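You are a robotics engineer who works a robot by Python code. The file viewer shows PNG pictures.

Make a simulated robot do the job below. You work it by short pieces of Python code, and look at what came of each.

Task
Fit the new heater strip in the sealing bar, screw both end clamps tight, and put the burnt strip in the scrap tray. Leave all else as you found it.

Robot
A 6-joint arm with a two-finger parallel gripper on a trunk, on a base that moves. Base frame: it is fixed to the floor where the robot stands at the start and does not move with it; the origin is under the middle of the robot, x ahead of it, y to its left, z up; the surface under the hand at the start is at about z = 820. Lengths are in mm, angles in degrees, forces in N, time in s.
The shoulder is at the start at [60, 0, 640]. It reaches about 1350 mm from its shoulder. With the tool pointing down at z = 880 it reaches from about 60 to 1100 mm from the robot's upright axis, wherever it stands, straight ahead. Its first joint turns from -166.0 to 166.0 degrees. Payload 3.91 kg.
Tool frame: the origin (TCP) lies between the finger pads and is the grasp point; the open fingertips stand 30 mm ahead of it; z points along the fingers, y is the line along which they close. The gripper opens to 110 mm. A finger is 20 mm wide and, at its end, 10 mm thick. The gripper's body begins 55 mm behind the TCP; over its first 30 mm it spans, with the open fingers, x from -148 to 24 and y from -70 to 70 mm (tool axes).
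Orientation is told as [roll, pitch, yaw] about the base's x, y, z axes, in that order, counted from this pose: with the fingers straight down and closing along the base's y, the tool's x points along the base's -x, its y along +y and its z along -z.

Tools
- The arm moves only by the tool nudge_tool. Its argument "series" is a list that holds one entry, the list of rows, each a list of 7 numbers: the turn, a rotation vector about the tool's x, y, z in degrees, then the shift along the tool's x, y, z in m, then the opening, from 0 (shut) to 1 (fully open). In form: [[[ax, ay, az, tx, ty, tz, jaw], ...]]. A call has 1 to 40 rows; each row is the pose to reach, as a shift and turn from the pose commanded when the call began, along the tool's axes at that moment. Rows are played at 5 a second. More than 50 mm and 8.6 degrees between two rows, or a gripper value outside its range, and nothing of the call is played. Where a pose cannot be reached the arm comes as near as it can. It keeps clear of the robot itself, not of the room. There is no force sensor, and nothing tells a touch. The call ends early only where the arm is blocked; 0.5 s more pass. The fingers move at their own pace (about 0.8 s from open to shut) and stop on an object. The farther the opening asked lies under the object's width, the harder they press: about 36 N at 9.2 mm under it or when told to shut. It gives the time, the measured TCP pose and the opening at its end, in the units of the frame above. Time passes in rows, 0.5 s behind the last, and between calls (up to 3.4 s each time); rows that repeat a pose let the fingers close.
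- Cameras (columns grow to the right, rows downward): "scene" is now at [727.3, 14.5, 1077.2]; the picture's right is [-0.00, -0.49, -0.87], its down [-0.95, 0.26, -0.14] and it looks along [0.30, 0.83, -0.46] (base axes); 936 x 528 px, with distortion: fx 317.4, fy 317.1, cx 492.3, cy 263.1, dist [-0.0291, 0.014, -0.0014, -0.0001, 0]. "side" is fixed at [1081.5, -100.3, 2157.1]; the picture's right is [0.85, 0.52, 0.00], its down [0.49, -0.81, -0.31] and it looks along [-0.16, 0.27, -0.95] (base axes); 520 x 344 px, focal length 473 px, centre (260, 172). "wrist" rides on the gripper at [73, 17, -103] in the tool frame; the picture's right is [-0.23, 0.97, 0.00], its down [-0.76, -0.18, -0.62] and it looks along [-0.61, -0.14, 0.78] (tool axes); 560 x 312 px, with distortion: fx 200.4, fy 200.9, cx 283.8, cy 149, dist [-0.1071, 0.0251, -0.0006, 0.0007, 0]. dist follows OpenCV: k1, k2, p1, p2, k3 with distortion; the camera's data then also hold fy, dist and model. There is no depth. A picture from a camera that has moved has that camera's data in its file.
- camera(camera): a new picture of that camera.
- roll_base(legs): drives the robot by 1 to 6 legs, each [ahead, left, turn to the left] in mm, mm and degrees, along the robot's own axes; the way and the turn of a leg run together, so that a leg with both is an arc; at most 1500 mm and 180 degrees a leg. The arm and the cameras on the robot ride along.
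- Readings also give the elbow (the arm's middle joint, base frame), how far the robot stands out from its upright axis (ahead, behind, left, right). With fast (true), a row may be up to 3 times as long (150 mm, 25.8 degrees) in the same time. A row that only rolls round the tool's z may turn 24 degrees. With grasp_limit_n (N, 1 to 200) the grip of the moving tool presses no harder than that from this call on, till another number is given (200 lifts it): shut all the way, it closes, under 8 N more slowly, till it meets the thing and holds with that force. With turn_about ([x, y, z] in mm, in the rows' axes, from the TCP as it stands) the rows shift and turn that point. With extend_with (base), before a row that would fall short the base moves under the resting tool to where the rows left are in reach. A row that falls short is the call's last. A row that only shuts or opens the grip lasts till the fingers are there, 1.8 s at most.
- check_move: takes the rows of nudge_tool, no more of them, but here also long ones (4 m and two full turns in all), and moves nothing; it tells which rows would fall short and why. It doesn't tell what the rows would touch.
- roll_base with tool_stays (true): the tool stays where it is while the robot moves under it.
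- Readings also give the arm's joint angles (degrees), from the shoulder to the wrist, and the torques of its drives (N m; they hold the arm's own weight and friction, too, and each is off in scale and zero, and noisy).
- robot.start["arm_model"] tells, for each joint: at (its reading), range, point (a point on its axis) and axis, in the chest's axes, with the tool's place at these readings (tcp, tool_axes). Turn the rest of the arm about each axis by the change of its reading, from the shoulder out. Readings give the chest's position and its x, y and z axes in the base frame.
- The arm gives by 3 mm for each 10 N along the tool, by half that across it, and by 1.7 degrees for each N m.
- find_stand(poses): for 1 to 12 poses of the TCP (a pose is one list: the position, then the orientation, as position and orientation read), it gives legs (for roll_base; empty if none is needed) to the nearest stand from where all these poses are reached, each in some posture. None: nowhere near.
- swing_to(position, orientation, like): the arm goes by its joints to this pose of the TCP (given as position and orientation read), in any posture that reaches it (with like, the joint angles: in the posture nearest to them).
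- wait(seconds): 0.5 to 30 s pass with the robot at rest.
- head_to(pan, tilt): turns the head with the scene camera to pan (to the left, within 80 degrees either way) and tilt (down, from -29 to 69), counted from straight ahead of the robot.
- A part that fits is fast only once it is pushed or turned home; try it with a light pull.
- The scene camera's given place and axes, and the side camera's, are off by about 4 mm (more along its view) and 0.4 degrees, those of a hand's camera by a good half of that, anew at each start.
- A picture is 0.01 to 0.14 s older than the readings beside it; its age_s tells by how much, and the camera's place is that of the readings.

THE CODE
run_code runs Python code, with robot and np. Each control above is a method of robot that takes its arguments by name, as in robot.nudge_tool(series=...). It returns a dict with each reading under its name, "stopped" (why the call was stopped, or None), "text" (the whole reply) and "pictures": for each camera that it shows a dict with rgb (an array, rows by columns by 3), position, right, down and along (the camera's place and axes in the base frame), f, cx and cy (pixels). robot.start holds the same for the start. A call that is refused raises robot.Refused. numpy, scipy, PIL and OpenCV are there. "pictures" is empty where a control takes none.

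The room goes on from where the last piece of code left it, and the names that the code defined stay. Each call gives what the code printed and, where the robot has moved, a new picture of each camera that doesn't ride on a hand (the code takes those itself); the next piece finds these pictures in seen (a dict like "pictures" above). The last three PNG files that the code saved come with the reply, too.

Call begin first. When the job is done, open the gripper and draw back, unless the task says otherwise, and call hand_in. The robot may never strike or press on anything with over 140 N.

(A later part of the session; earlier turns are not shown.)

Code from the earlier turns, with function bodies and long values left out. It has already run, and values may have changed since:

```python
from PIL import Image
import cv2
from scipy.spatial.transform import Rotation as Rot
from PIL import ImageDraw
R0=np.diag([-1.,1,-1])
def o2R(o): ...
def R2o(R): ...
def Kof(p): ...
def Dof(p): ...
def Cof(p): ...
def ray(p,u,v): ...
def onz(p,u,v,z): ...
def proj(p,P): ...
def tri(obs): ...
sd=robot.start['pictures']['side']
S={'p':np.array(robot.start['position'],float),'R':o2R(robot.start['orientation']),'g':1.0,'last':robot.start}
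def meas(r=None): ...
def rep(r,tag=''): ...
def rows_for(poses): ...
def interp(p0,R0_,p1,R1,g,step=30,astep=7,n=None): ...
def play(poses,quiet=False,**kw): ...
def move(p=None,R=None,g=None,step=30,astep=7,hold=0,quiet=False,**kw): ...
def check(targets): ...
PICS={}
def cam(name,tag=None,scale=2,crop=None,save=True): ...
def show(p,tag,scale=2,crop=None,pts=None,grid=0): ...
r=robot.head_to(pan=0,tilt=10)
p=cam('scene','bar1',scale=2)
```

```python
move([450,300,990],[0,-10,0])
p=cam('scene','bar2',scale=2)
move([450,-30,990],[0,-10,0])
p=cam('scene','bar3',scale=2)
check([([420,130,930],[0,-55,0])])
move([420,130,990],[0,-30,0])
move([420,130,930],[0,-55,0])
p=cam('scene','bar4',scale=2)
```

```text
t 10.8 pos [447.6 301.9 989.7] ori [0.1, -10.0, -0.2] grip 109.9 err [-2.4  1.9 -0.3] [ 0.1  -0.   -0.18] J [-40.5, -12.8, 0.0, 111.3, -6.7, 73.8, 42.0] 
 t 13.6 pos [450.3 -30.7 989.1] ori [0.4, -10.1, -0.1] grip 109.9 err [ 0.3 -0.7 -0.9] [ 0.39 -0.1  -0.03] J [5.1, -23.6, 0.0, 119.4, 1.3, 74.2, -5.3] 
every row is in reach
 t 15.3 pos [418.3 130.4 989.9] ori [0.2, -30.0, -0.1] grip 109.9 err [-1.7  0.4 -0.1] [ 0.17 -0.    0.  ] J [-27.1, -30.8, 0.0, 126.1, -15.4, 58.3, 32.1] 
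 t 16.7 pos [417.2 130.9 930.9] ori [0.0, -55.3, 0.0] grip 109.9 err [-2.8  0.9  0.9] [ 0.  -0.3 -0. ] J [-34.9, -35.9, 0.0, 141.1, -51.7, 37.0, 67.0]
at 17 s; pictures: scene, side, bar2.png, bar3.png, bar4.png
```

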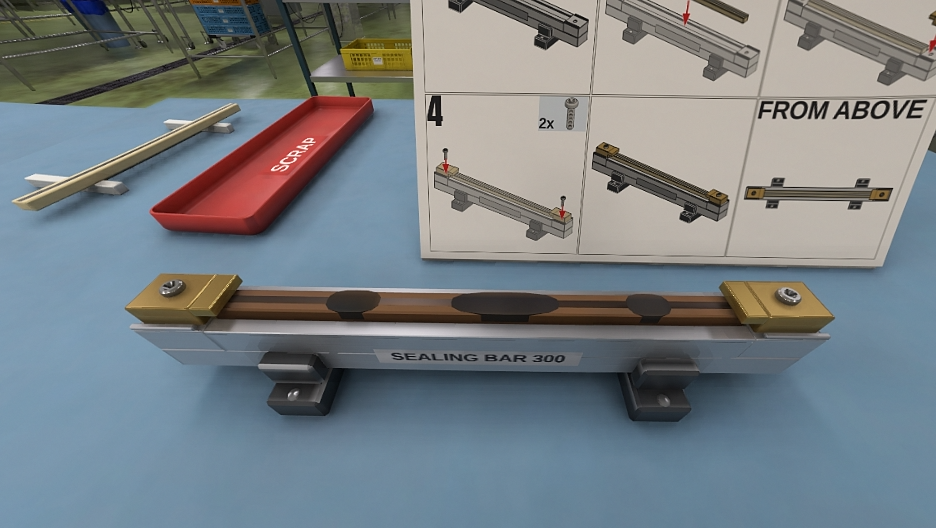

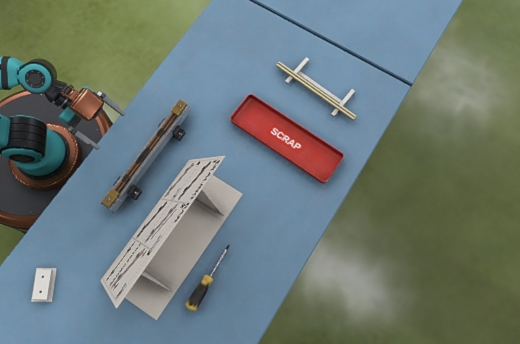

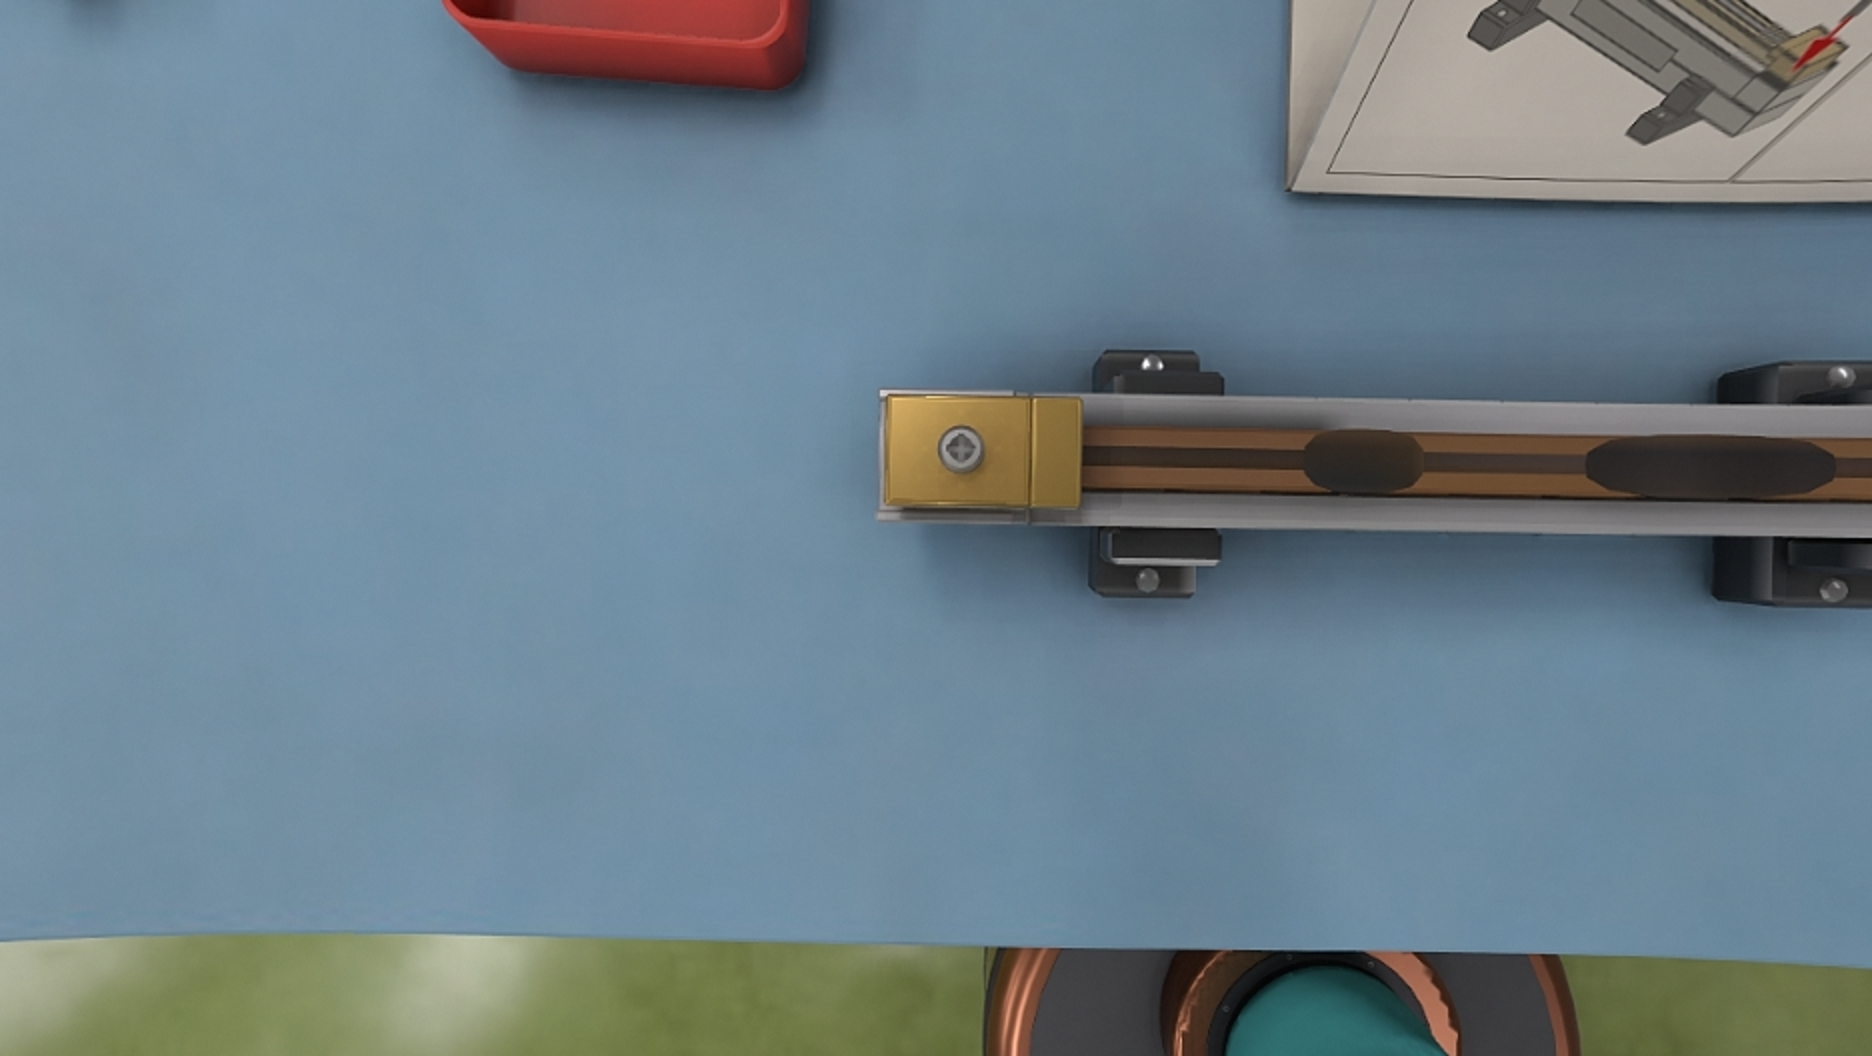

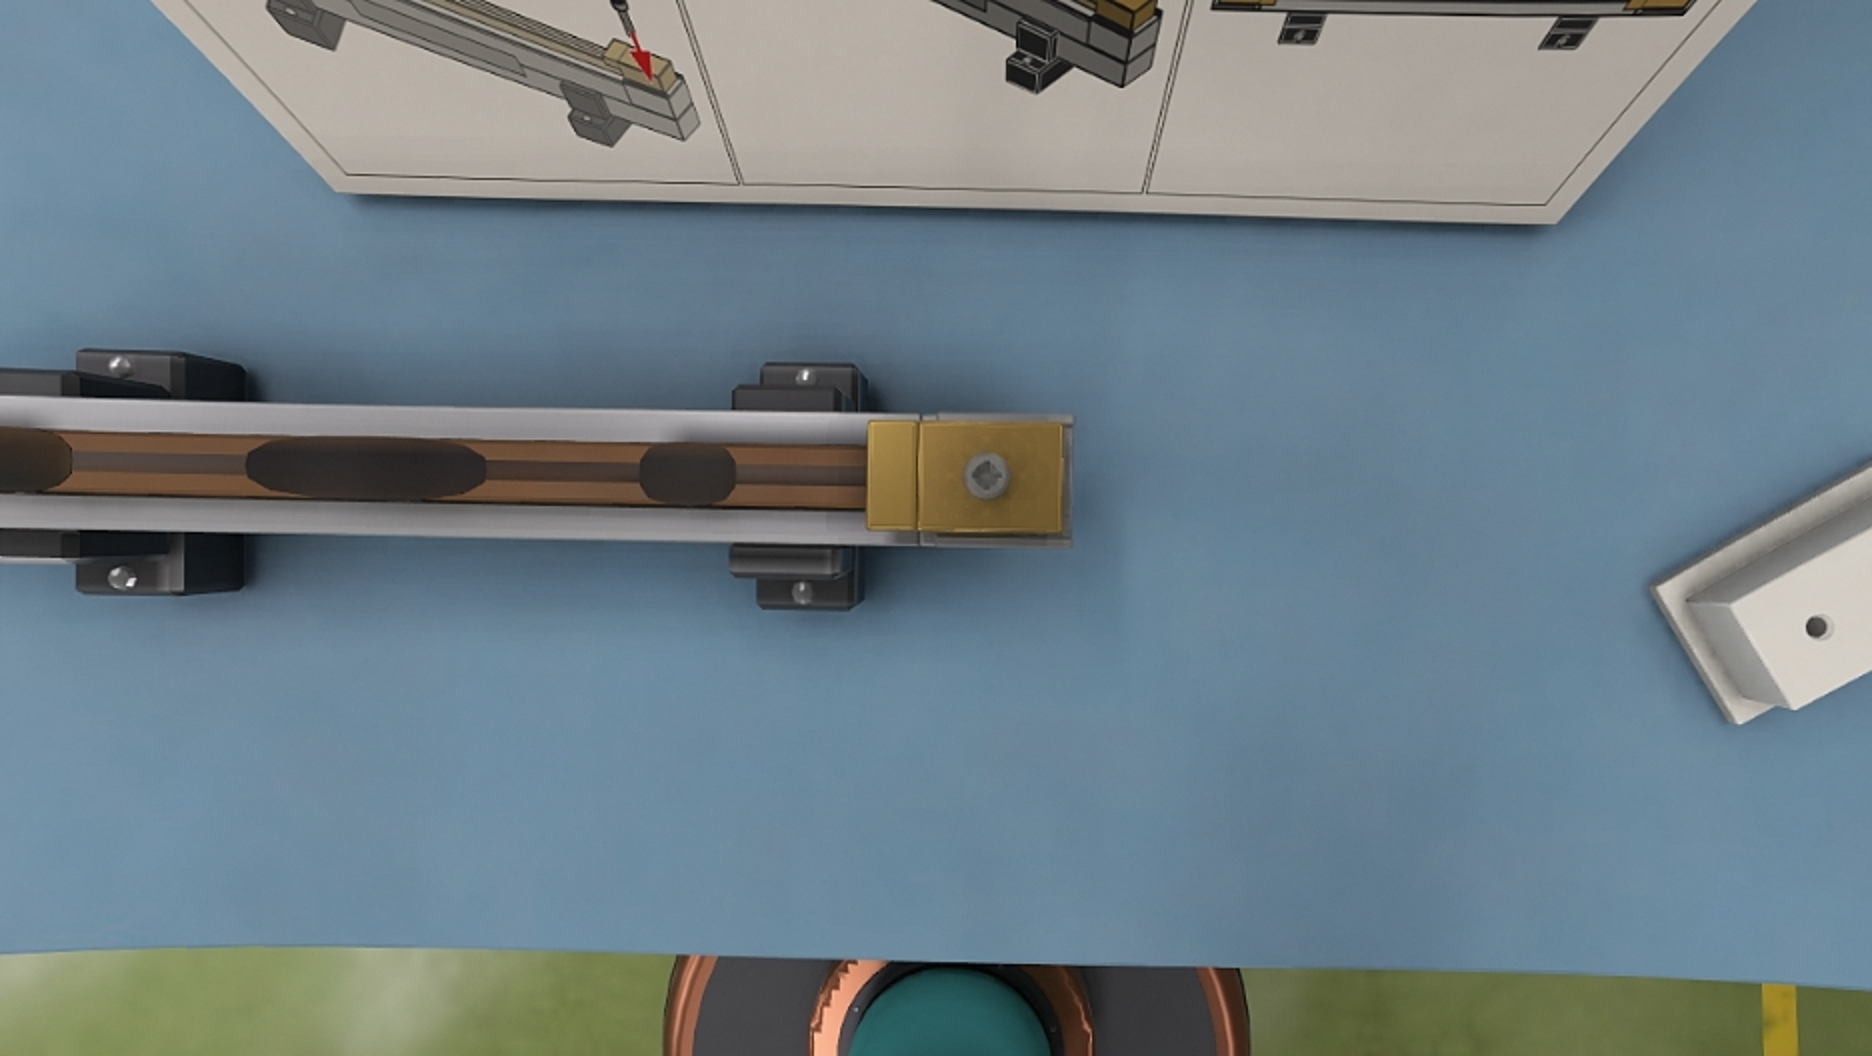

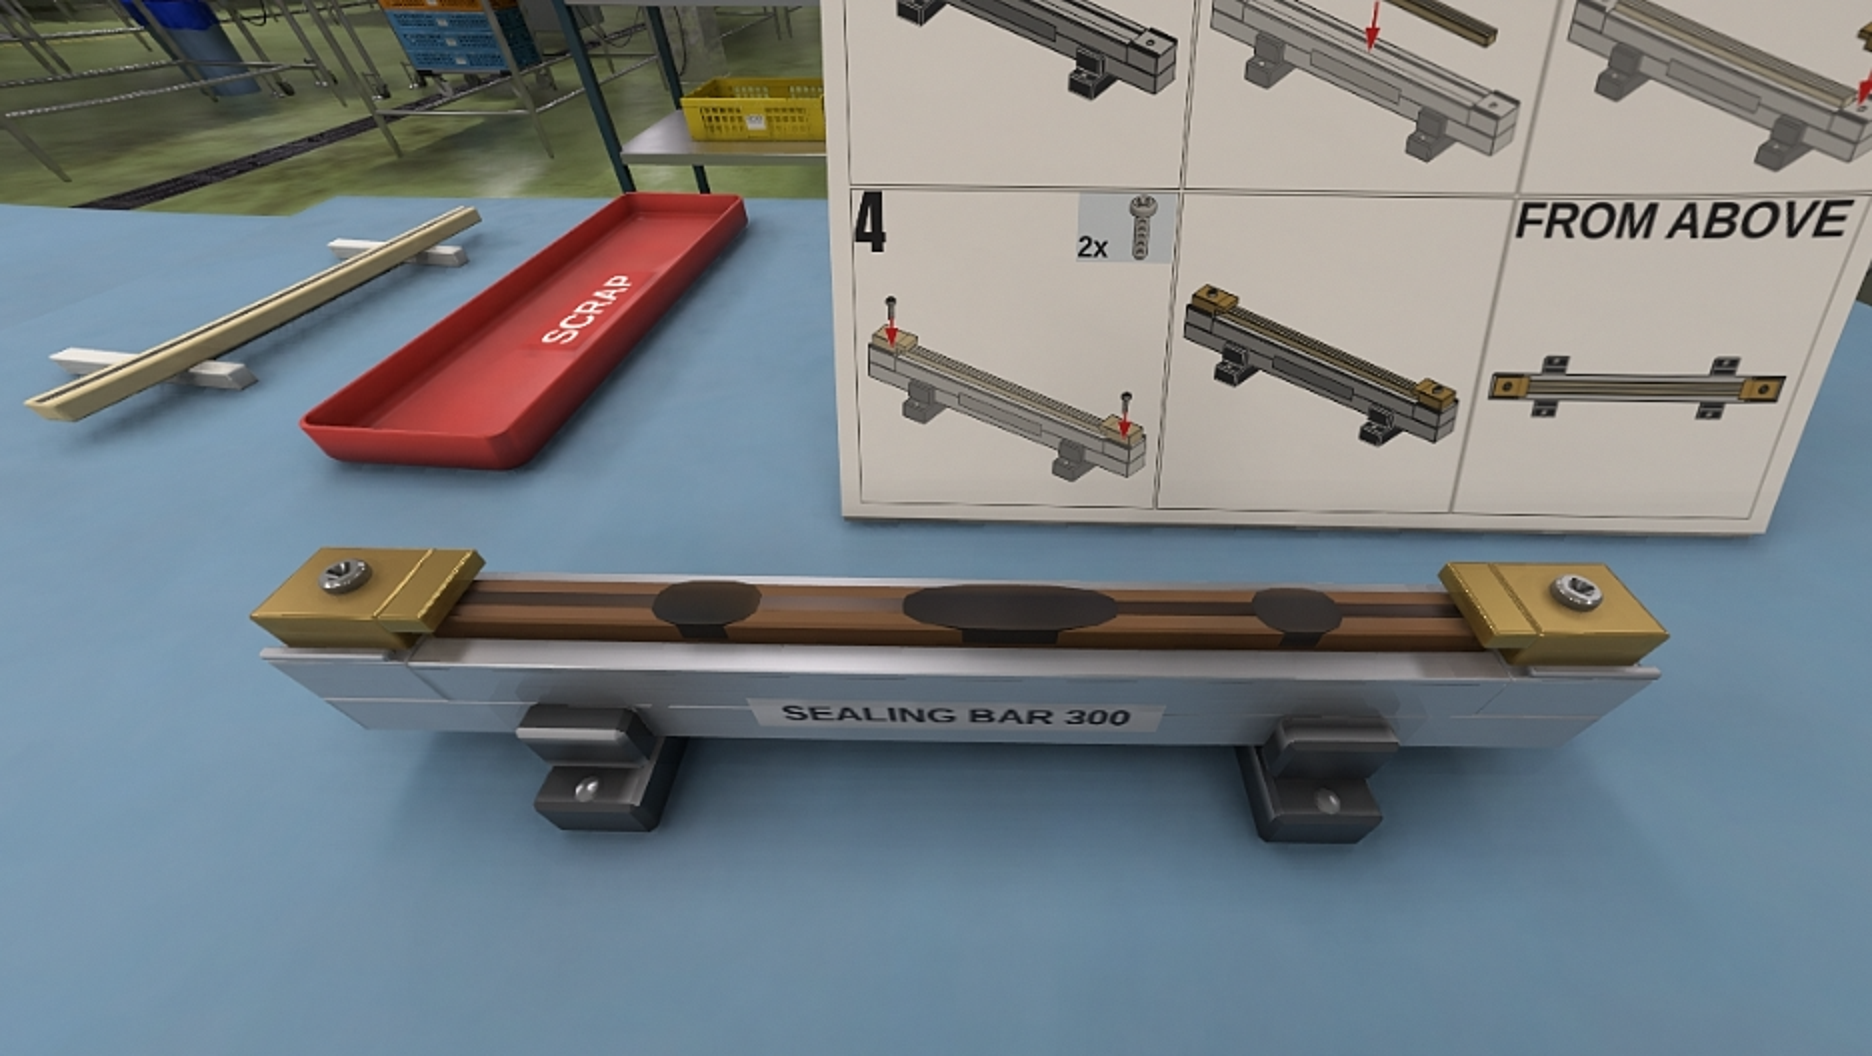

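```python
b1,b2,b3,b4=[PICS['bar%d'%i] for i in (1,2,3,4)]
def T2(*obs,s=2): return tri([(p,(u+.5)/s-.5,(v+.5)/s-.5) for p,u,v in obs])
print('screwL',T2((b1,272,447),(b2,961,448),(b4,342,571)))
print('screwR',T2((b1,1644,472),(b3,987,475),(b4,1579,588)))
print('clampL outer far',T2((b1,220,399),(b2,887,396),(b4,320,548)))
print('clampL outer near',T2((b1,219,498),(b2,885,504),(b4,250,616)))
print('clampL inner far',T2((b1,406,402),(b2,1082,399),(b4,479,550)))
print('clampL inner near',T2((b1,403,501),(b2,1080,507),(b4,425,617)))
print('clampR outer far',T2((b1,1699,425),(b3,1064,424),(b4,1606,565)))
print('clampR outer near',T2((b1,1698,525),(b3,1063,533),(b4,1669,634)))
print('clampR inner far',T2((b1,1516,422),(b3,869,421),(b4,1446,563)))
print('clampR inner near',T2((b1,1515,522),(b3,867,529),(b4,1491,633)))
print('sign bl',T2((b1,808,201),(b2,1289,190),(b3,337,191),(b4,843,517)))
print('sign br',T2((b3,1557,223),(b4,1766,533)))
print('bolt',T2((b1,637,572),(b2,1148,579),(b3,122,577),(b4,587,789)))
print('bar top near L',T2((b1,262,517),(b2,877,520),(b4,262,654)))
print('burn L end',T2((b1,902,463),(b2,1586,465),(b3,246,467),(b4,903,606)))
show(b2,'a',8,(420,180,560,280),grid=10)
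show(b3,'b',8,(420,190,560,290),grid=10)
show(b4,'c',6,(110,255,300,380),grid=10)
```

```text
screwL (array([553.66, 305.33, 899.18]), [0.6, 0.98, 0.91])
screwR (array([547.95, -29.78, 898.39]), [0.53, 0.36, 0.64])
clampL outer far (array([565.96, 322.64, 895.39]), [0.89, 0.75, 0.88])
clampL outer near (array([541.32, 322.94, 895.32]), [0.74, 1.04, 0.93])
clampL inner far (array([565.74, 277.33, 894.36]), [0.7, 1.14, 1.16])
clampL inner near (array([540.87, 277.75, 894.79]), [0.72, 1.4, 1.38])
clampR outer far (array([559.85, -47.71, 894.48]), [0.51, 0.22, 0.35])
clampR outer near (array([535.07, -47.05, 894.82]), [0.68, 0.61, 0.97])
clampR inner far (array([560.92,  -2.38, 894.05]), [0.58, 0.39, 0.67])
clampR inner near (array([536.03,  -1.73, 894.22]), [0.68, 0.65, 1.06])
sign bl (array([651.98, 195.12, 825.04]), [0.56, 0.98, 0.38, 1.06])
sign br (array([ 639.93, -224.65,  826.  ]), [0.23, 0.23])
bolt (array([519.31, 248.65, 839.72]), [0.45, 0.79, 0.68, 1.01])
bar top near L (array([537.4 , 326.71, 883.2 ]), [0.97, 0.84, 1.14])
burn L end (array([550.78, 152.65, 887.86]), [0.19, 0.86, 0.39, 0.93])
at 17 s; pictures: a.png, b.png, c.png
```

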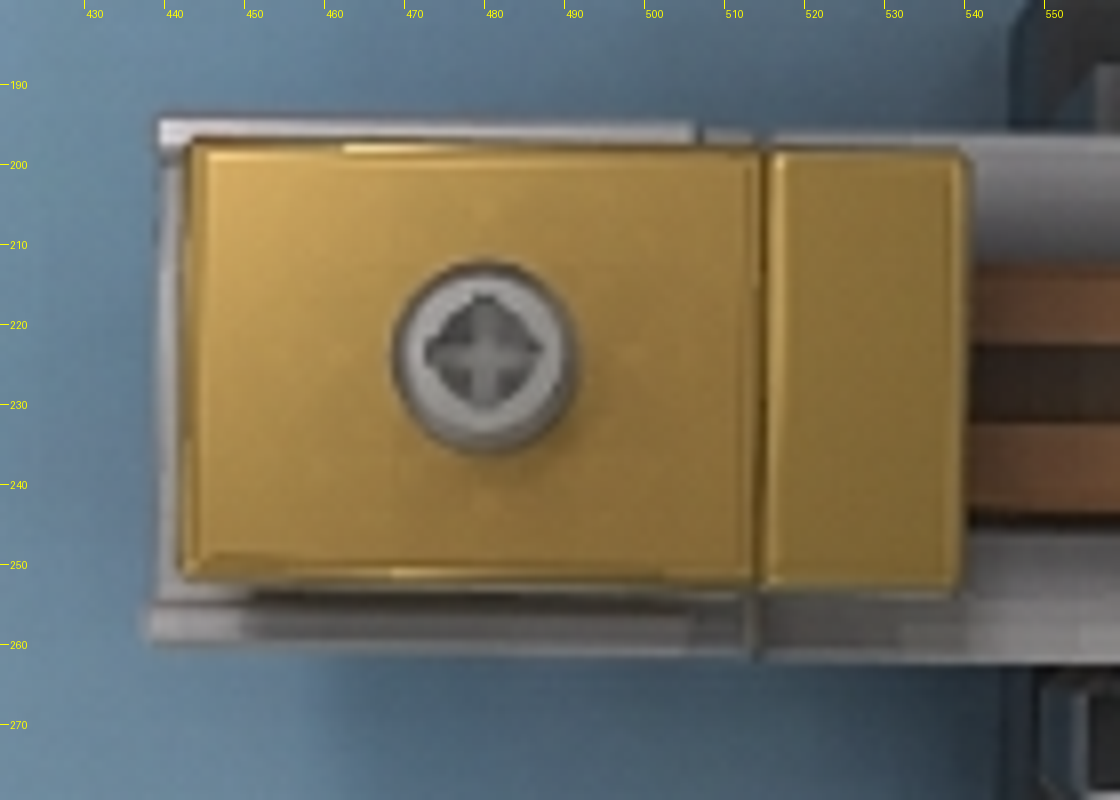

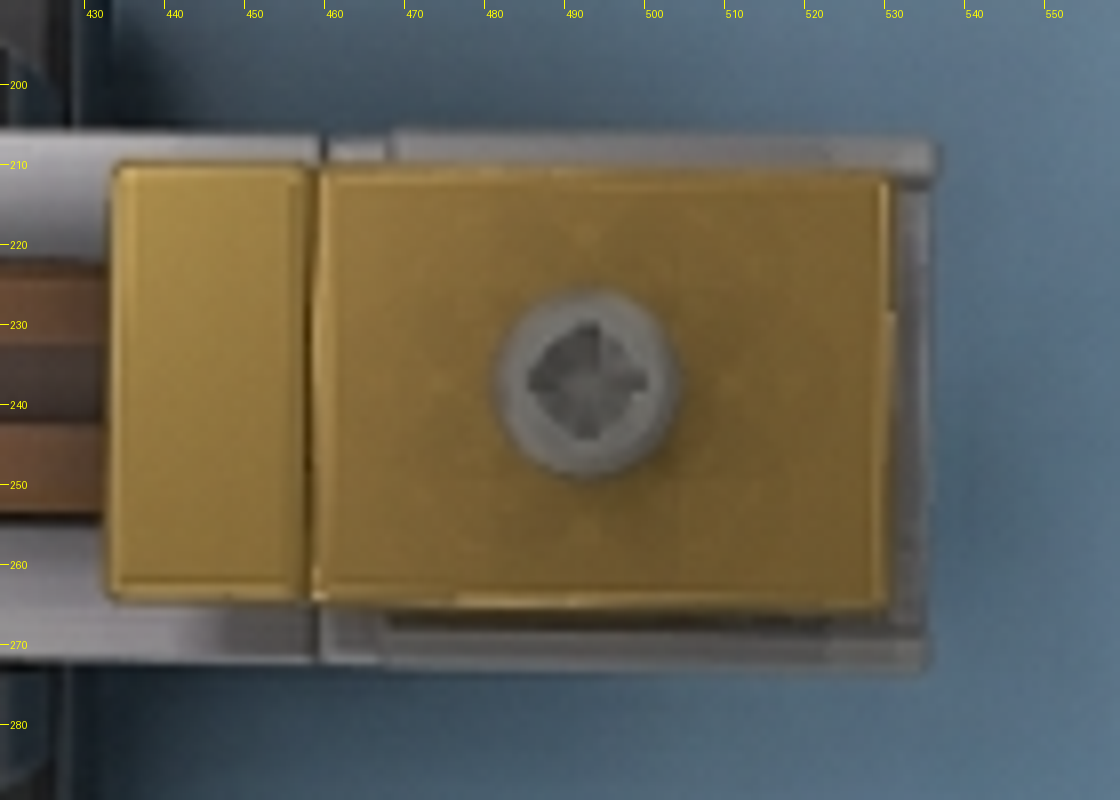

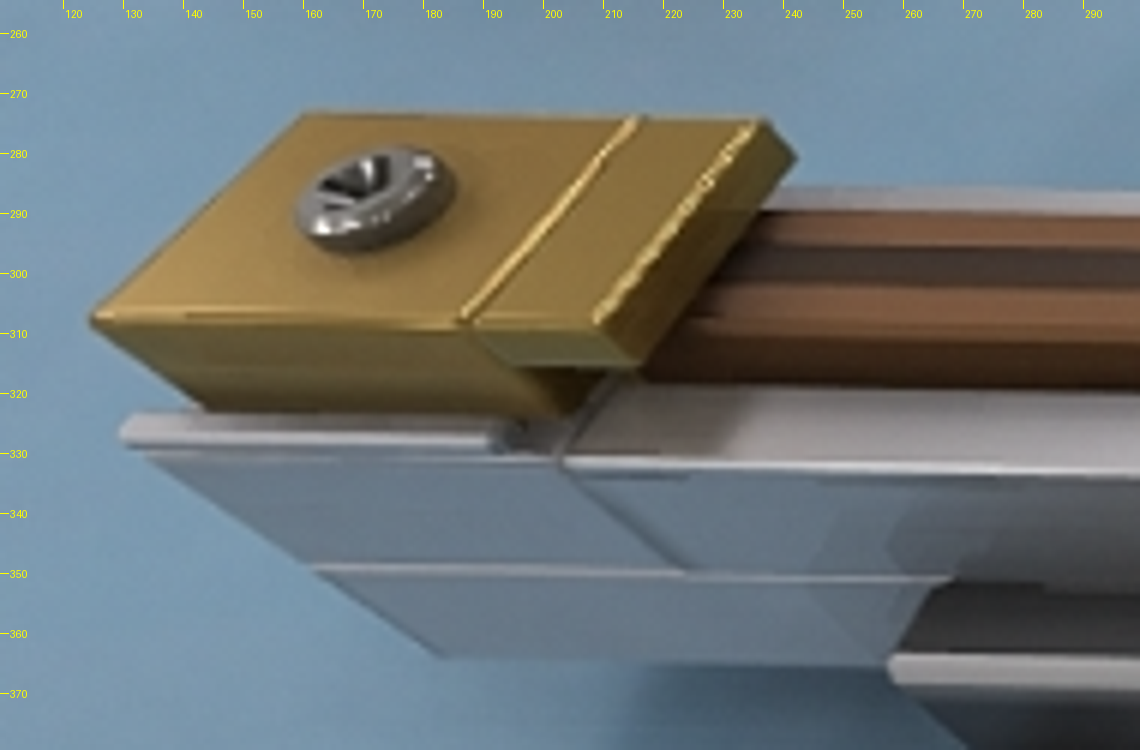

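```python
move([420,130,1000],[0,-30,0])
move([430,-300,980],[0,-10,0])
p=cam('scene','blk1',scale=2)
move([400,-250,1080],[0,-50,0])
p=cam('scene','blk2',scale=2)
```

```text
 t 18.1 pos [ 416.9  130.6 1000.9] ori [0.3, -30.1, -0.2] grip 109.9 err [-3.1  0.6  0.9] [ 0.26 -0.1  -0.05] J [-27.1, -30.8, 0.0, 125.0, -15.2, 59.3, 31.9] 
 t 21.7 pos [ 429.4 -298.8  980.2] ori [-0.1, -10.1, 0.1] grip 109.9 err [-0.6  1.2  0.2] [-0.1  -0.1   0.08] J [42.0, -14.4, 0.0, 113.6, 7.0, 73.2, -43.8] 
 t 23.5 pos [ 398.7 -249.6 1079.2] ori [0.0, -50.0, 0.1] grip 109.9 err [-1.3  0.4 -0.8] [0.  0.  0.1] J [54.2, -28.4, 0.0, 120.2, 44.6, 62.1, -66.5]
at 23 s; pictures: scene, side, blk1.png, blk2.png
```

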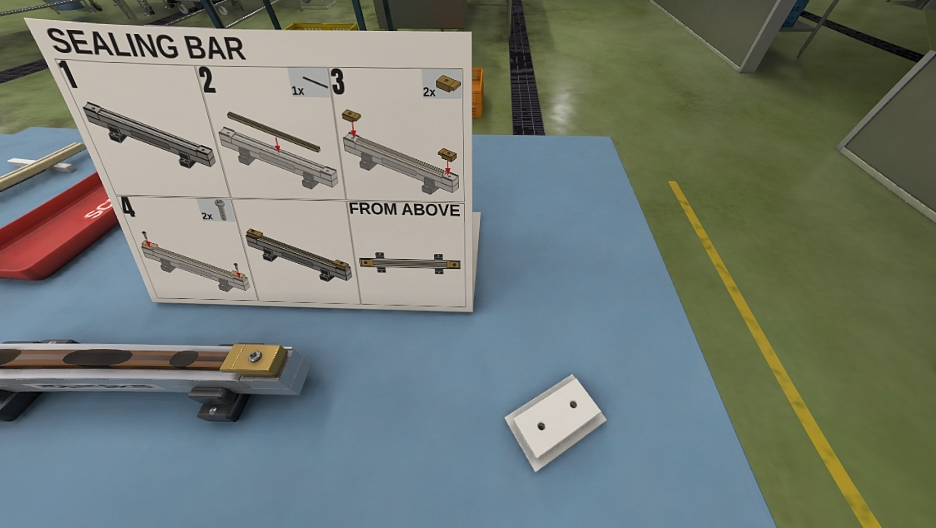

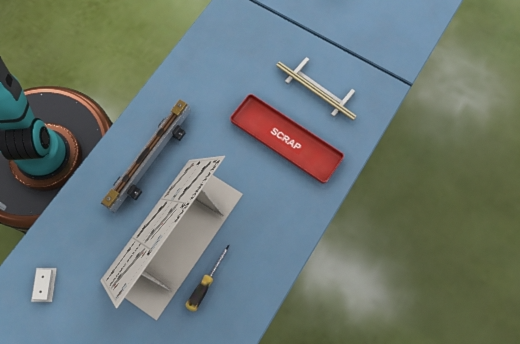

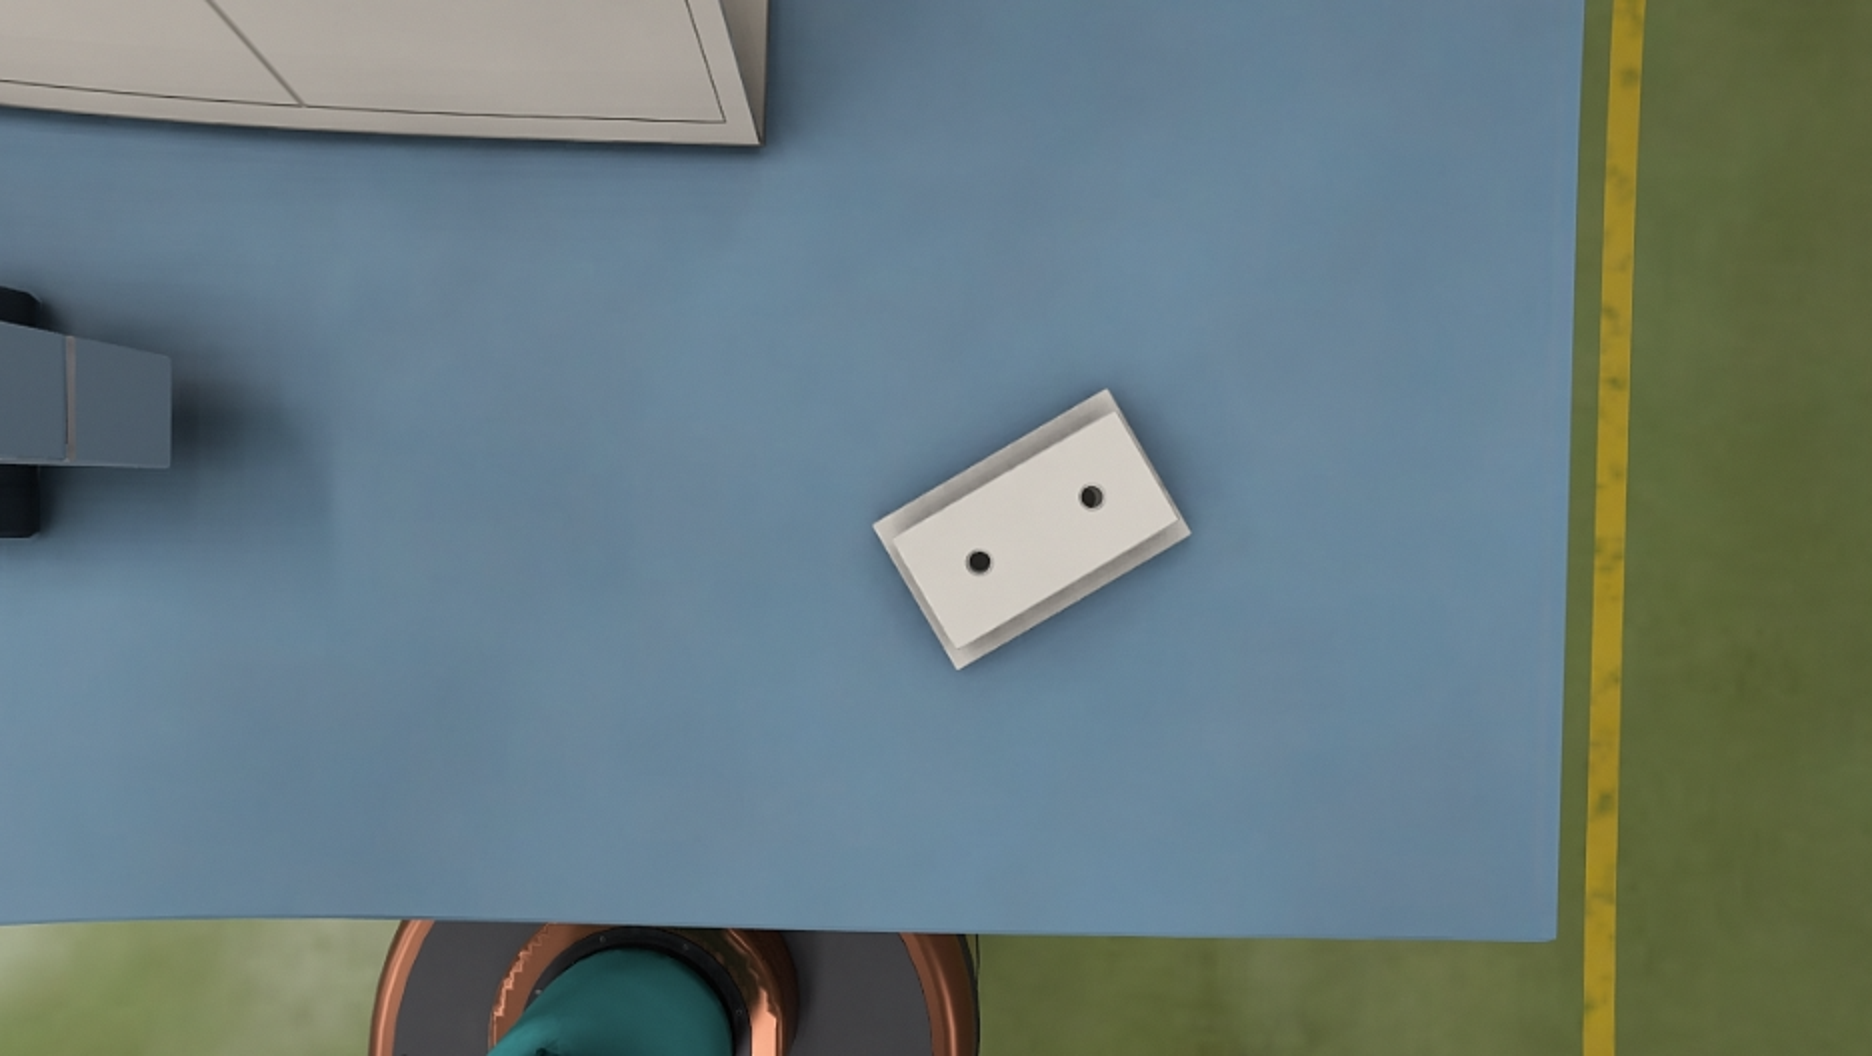

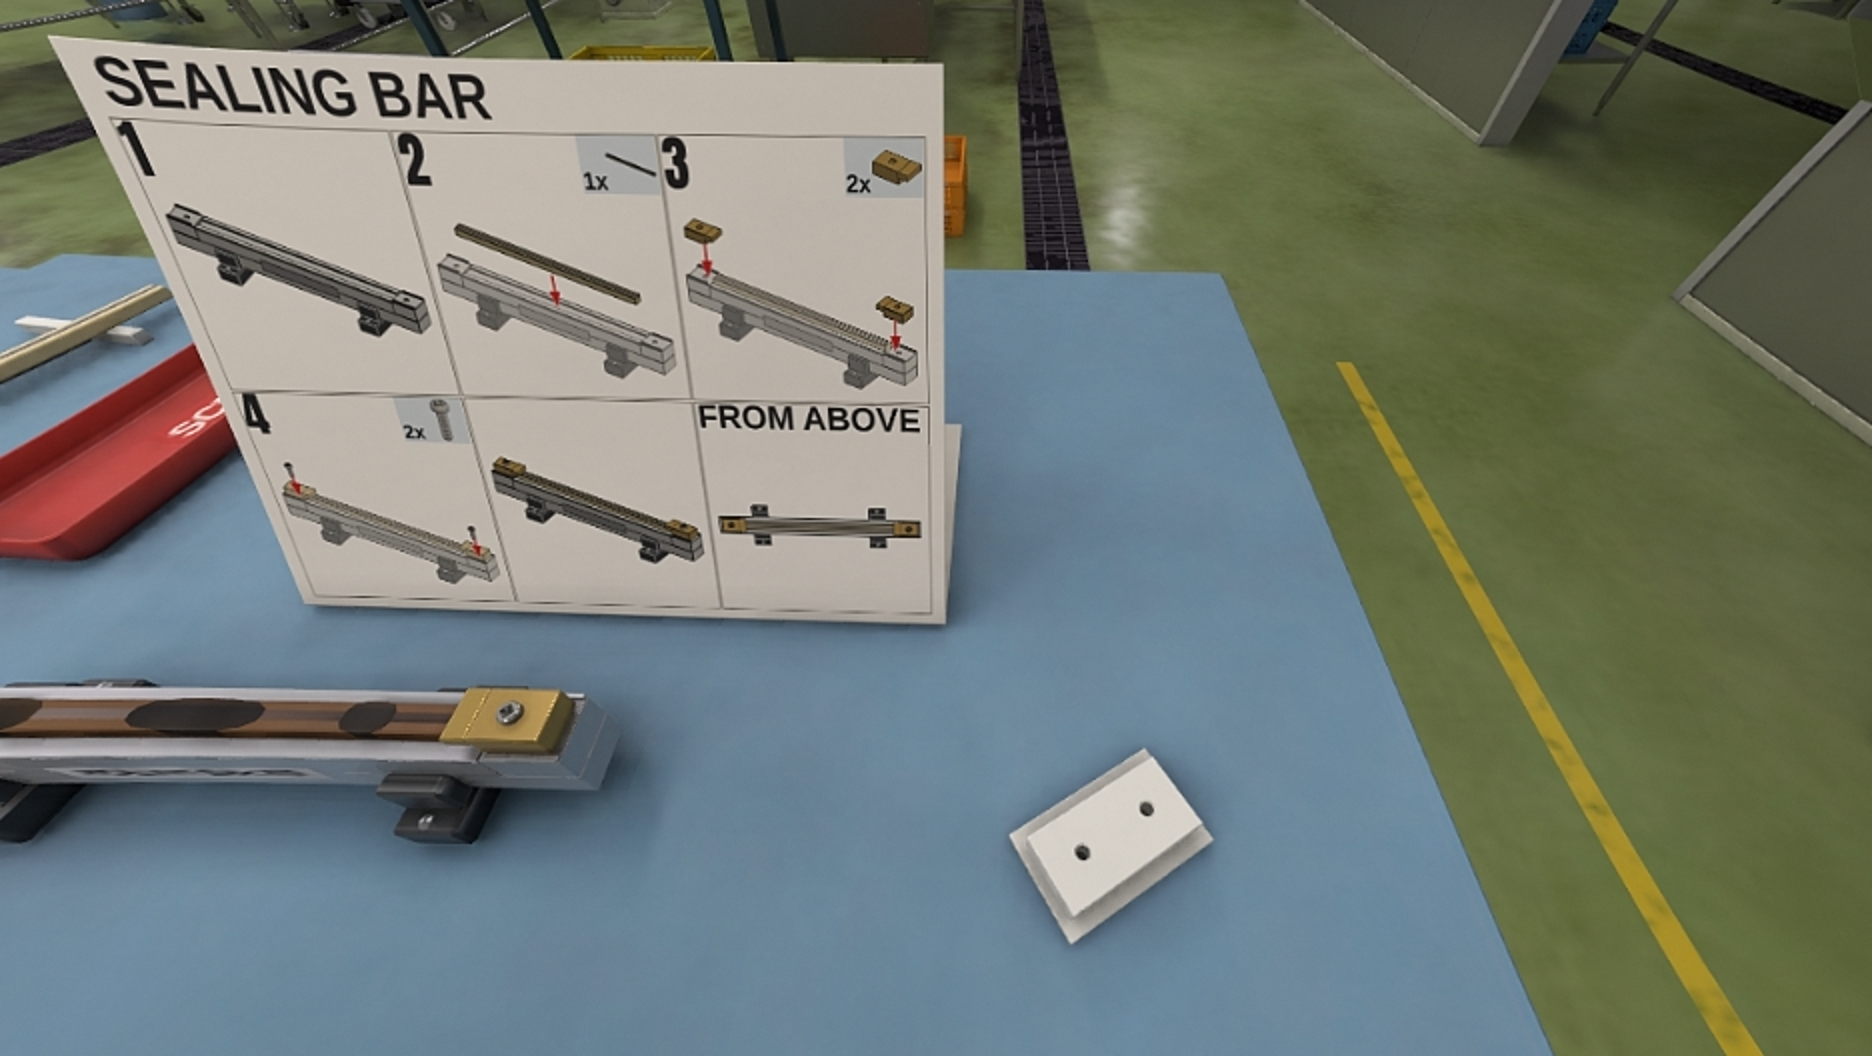

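```python
k1,k2=PICS['blk1'],PICS['blk2']
def T(*obs): return tri([(p,(u+.5)/s-.5,(v+.5)/s-.5) for p,u,v,s in obs])
print('sign tl',T((k2,49,37,2),(sd,672,468,3)))
print('sign tr',T((k2,943,65,2),(sd,350,922,3)))
print('hole1',T((k1,979,562,2),(k2,1082,852,2),(b3,1819,627,2)))
print('hole2',T((k1,1091,496,2),(k2,1146,808,2)))
print('base corner',T((k1,873,526,2),(k2,1009,835,2),(b3,1650,587,2)))
print('base corner',T((k1,958,670,2),(k2,1073,943,2),(b3,1738,725,2)))
print('table corner near right',onz(k1,1555/2,940/2,820),'edge',onz(k1,1584/2,0,820),onz(k1,300/2,915/2,820), onz(k2,1221/2,273/2,820))
print(onz(b1,150,459,820),onz(b1,800,470,820))
```

```text
sign tl (array([ 801.83,  189.78, 1087.41]), [0.19, 0.19])
sign tr (array([ 792.1 , -228.16, 1086.01]), [0.68, 0.68])
hole1 (array([ 504.58, -296.67,  838.11]), [0.69, 1.42, 1.15])
hole2 (array([ 524.31, -329.67,  845.23]), [0.54, 0.54])
base corner (array([ 515.89, -261.67,  821.95]), [0.85, 1.86, 1.25])
base corner (array([ 468.26, -290.2 ,  822.99]), [0.45, 1.65, 1.36])
table corner near right [ 374.8  -493.07  820.  ] edge [ 692.92 -500.92  820.  ] [383.14 -69.54 820.  ] [1093.28 -510.47  820.  ]
[389.43 384.06 820.  ] [381.15 -95.6  820.  ]
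at 23 s; pictures: none, as the robot has not moved
```

```python
move([400,-400,1200],[0,-50,-60])
p=cam('scene','floor1',scale=1.2)
move([600,-400,1250],[0,-10,0])
check([([830,-330,1200],[0,-10,0]),([830,-330,1100],[0,-10,0])])
move([830,-330,1250],[0,-10,0])
move([830,-100,1220],[0,-10,0])
p=cam('scene','sd1',scale=3,crop=(300,130,660,400))
```

```text
t 25.8 pos [ 396.7 -398.3 1199.8] ori [0.0, -50.1, -59.8] grip 109.9 err [-3.3  1.7 -0.2] [-0.09 -0.05  0.2 ] J [45.7, -20.9, 0.0, 102.9, -14.4, 49.6, 18.7] 
 t 28.6 pos [ 598.2 -401.  1249.3] ori [0.1, -10.2, 0.0] grip 109.9 err [-1.8 -1.  -0.7] [ 0.1  -0.2   0.02] J [38.7, 9.4, 0.0, 59.8, 6.6, 102.5, -36.7] 
every row is in reach
 t 31.7 pos [ 821.6 -330.3 1250.8] ori [0.1, -10.1, 0.0] grip 109.9 err [-8.4 -0.3  0.8] [ 0.1  -0.1   0.02] J [24.5, 33.4, 0.0, 22.2, 4.7, 114.9, -22.1] 
 t 34.2 pos [ 821.6  -98.9 1220.2] ori [0.0, -10.3, -0.1] grip 109.9 err [-8.4  1.1  0.2] [-0.  -0.3 -0.1] J [7.8, 18.3, 0.0, 50.9, 1.4, 100.3, -7.3]
at 34 s; pictures: scene, side, floor1.png, sd1.png
```

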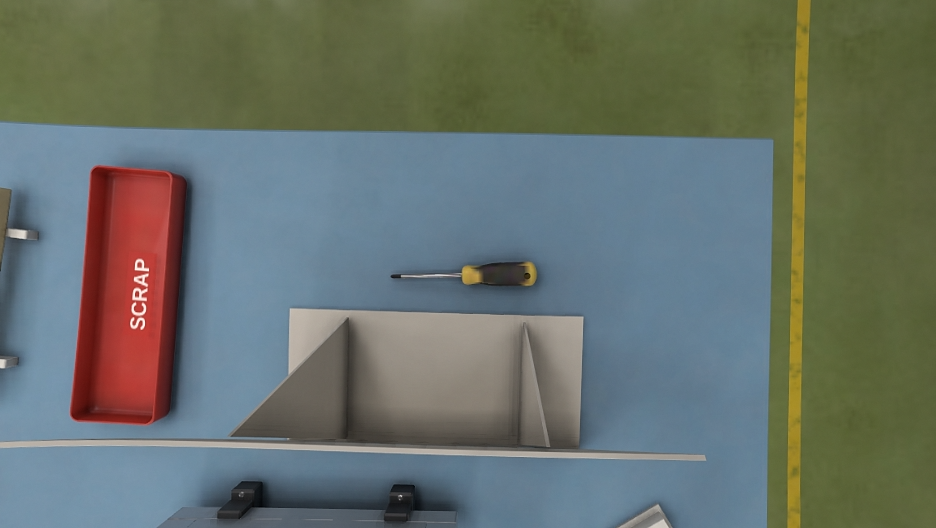

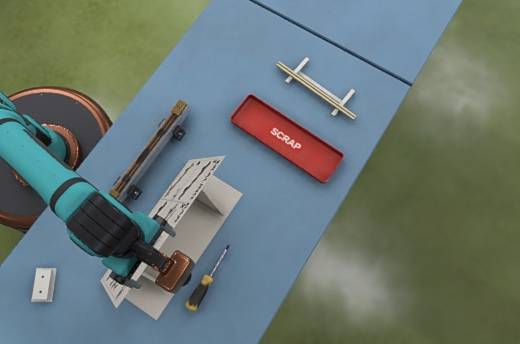

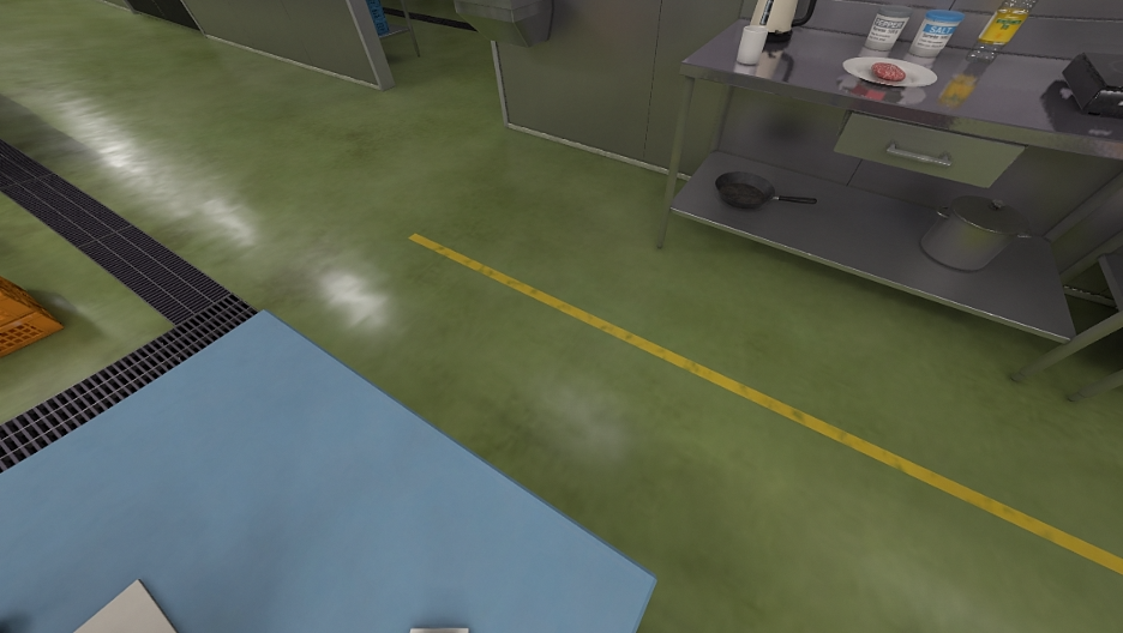

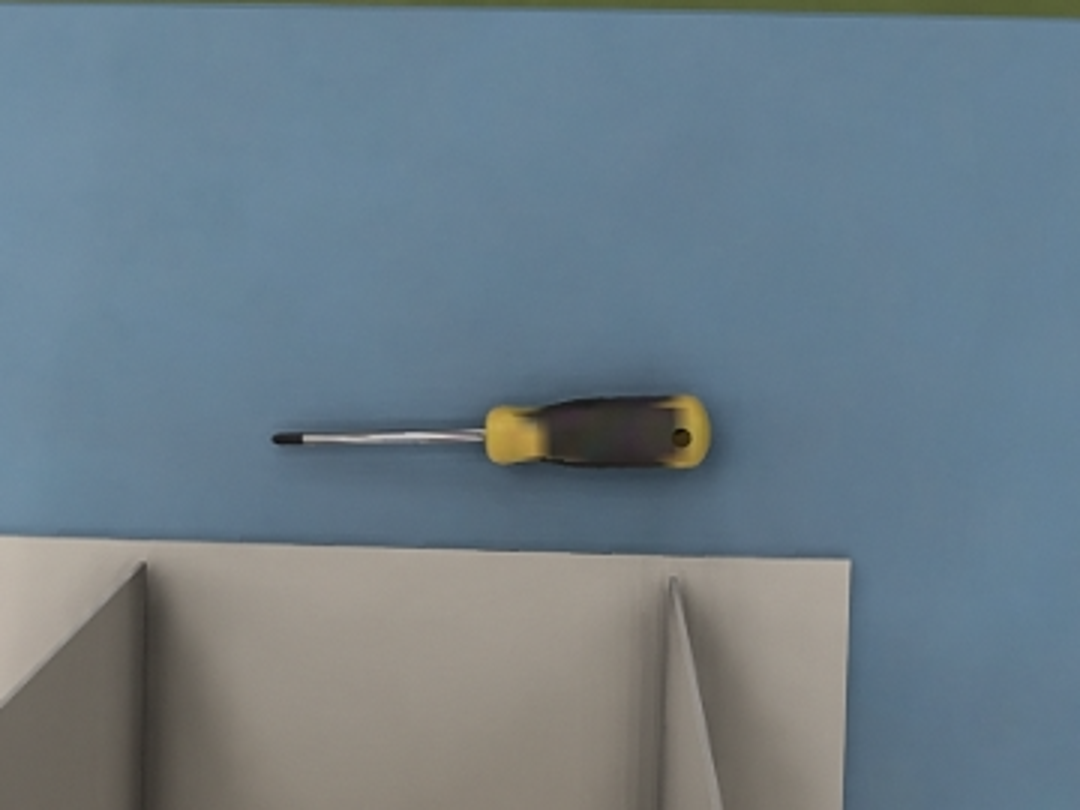

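```python
def sync():
    S['p'],S['R']=meas()
sync()
f1=PICS['floor1']; s1=PICS['sd1']
for u,v in [(660,246),(1018,378),(1073,398),(505,125),(390,90),(60,328)]: print(onz(f1,u/1.2,v/1.2,0))
def crp(u,v,s,x0,y0): return (u+.5)/s-.5+x0,(v+.5)/s-.5+y0
for n,(u,v) in dict(tip=(272,439),neck=(486,435),end=(711,431),w1=(660,396),w2=(660,468),hole=(681,437)).items():
    print(n,onz(s1,*crp(u,v,3,300,130),836))
print(tri([(s1,*crp(272,439,3,300,130)),(sd,686/3-.33,735/3-.33)]))
print(onz(s1,290,309,823),onz(s1,583,317,823),onz(s1,773,140,820))
SD_HOME=dict(tip=onz(s1,*crp(272,439,3,300,130),836),end=onz(s1,*crp(711,431,3,300,130),836))
print(robot.find_stand(poses=[[895,-100,836,0,0,90],[895,-100,950,0,0,90]]))
```

```text
[  882.52 -1974.05     0.  ]
[ -669.57 -1939.51     0.  ]
[ -832.25 -1933.56     0.  ]
[ 2505.23 -2721.44     0.  ]
[ 3872.78 -2781.52     0.  ]
[2904.75 -160.47    0.  ]
tip [892.38  40.61 836.  ]
neck [894.11 -57.71 836.  ]
end [ 895.71 -160.76  836.  ]
w1 [ 911.82 -137.42  836.  ]
w2 [ 878.81 -137.34  836.  ]
hole [ 893. -147.  836.]
(array([891.75,  41.06, 835.71]), [0.7, 0.7])
[844.75 189.05 823.  ] [ 833.15 -228.3   823.  ] [1086.98 -506.72  820.  ]
{'stopped': None, 'text': 'legs: [[75.0, 0.0, 0.0]]', 'legs': [[75.0, 0.0, 0.0]], 'pictures': {}}
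at 34 s; pictures: scene, side
```

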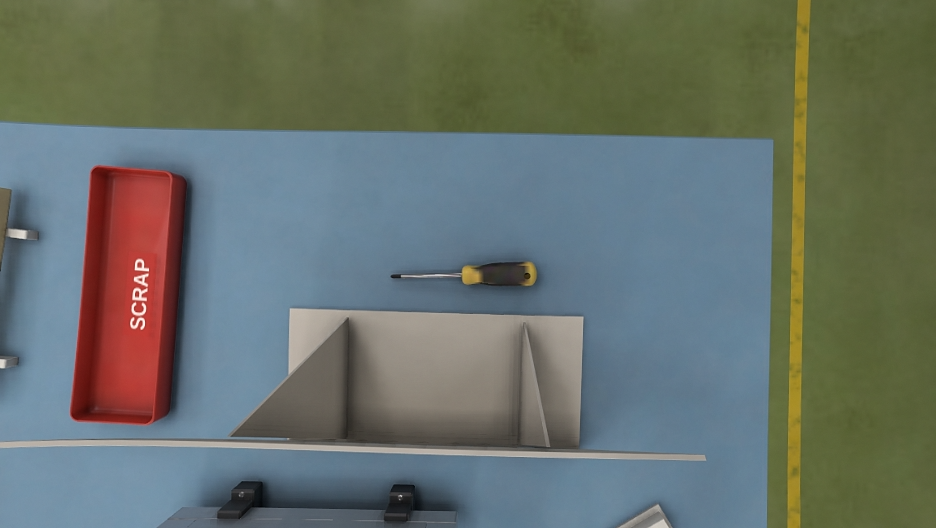

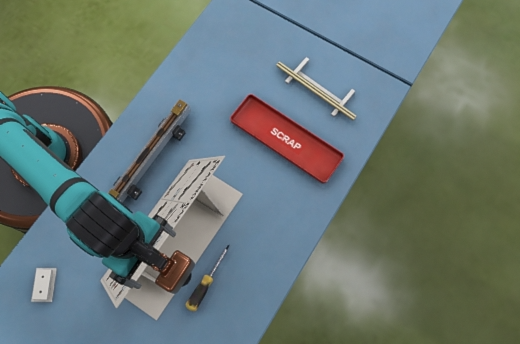

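```python
move([480,0,1180],[0,-10,0])
check([([300,520,1000],[0,-60,0]),([330,520,835],[0,-90,0]),([420,520,835],[0,-90,0])])
def roll(legs,**kw):
    r=robot.roll_base(legs=legs,**kw); S['last']=r; sync(); rep(r); print(r['robot x, y, heading']); return r
roll([[0,-950,0]])
roll([[880,0,0],[0,0,90]])
```

```text
t 37.2 pos [ 481.8   -0.4 1179. ] ori [-0.1, -9.9, -0.1] grip 109.9 err [ 1.8 -0.4 -1. ] [-0.1   0.1  -0.12] J [0.2, -18.1, 0.0, 95.4, -0.1, 92.7, -0.1] 
every row is in reach
 t 42.2 pos [ 479.6 -953.1 1180.1] ori [-0.1, -9.9, -0.3] grip 109.9 err [0. 0. 0.] [0. 0. 0.] J [0.2, -18.1, 0.0, 95.4, -0.1, 92.8, -0.1] 
[-2.4, -948.0, -0.2]
 t 50.5 pos [ 879.  -464.5 1178.9] ori [0.0, -9.9, 90.5] grip 109.9 err [0. 0. 0.] [0. 0. 0.] J [0.2, -18.1, 0.0, 95.4, -0.1, 92.8, -0.1] 
[880.9, -946.4, 90.7]
at 50 s; pictures: scene, side
```

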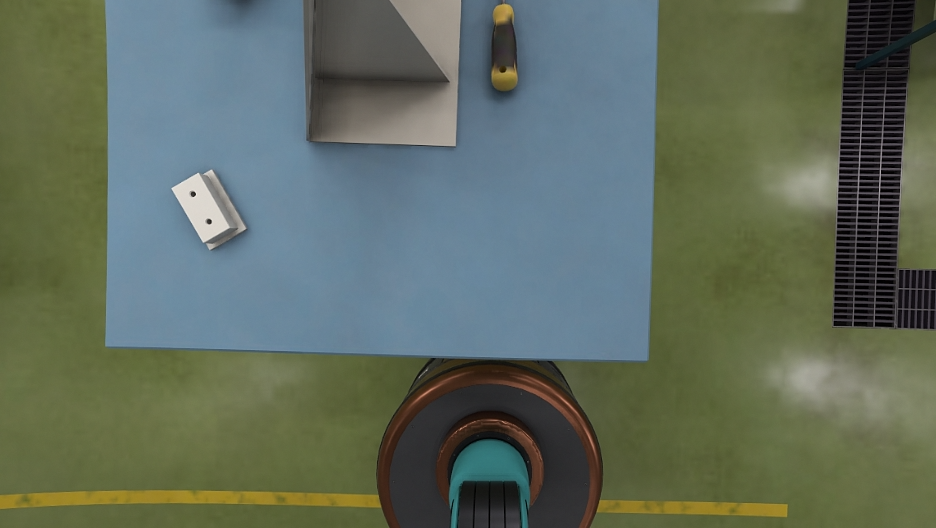

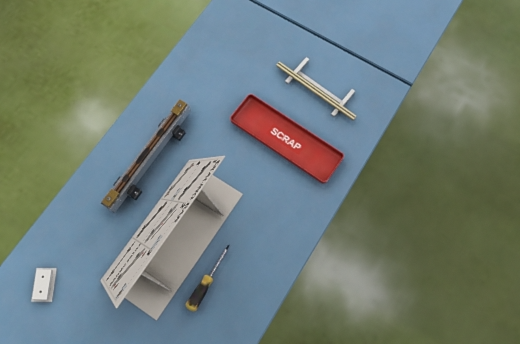

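```python
move([900,-330,1000],[0,-10,90])
move([900,-170,950],[0,-10,90],g=0.62)
p=cam('scene','sd2',scale=3,crop=(400,30,600,430))
p=cam('wrist','sd2w',scale=2)
```

```text
t 52.6 pos [ 901.5 -331.1 1002.1] ori [0.0, -10.0, 90.0] grip 109.9 err [ 1.5 -1.1  2.1] [-0. -0.  0.] J [2.7, -7.6, 0.0, 105.4, 0.4, 72.0, -2.3] 
 t 54.4 pos [ 904.  -168.7  952.8] ori [0.0, -10.0, 90.0] grip 68.0 err [4.  1.3 2.8] [-0. -0.  0.] J [2.4, 8.2, 0.0, 93.2, 0.3, 68.3, -1.9]
at 54 s; pictures: scene, side, sd2.png, sd2w.png
```

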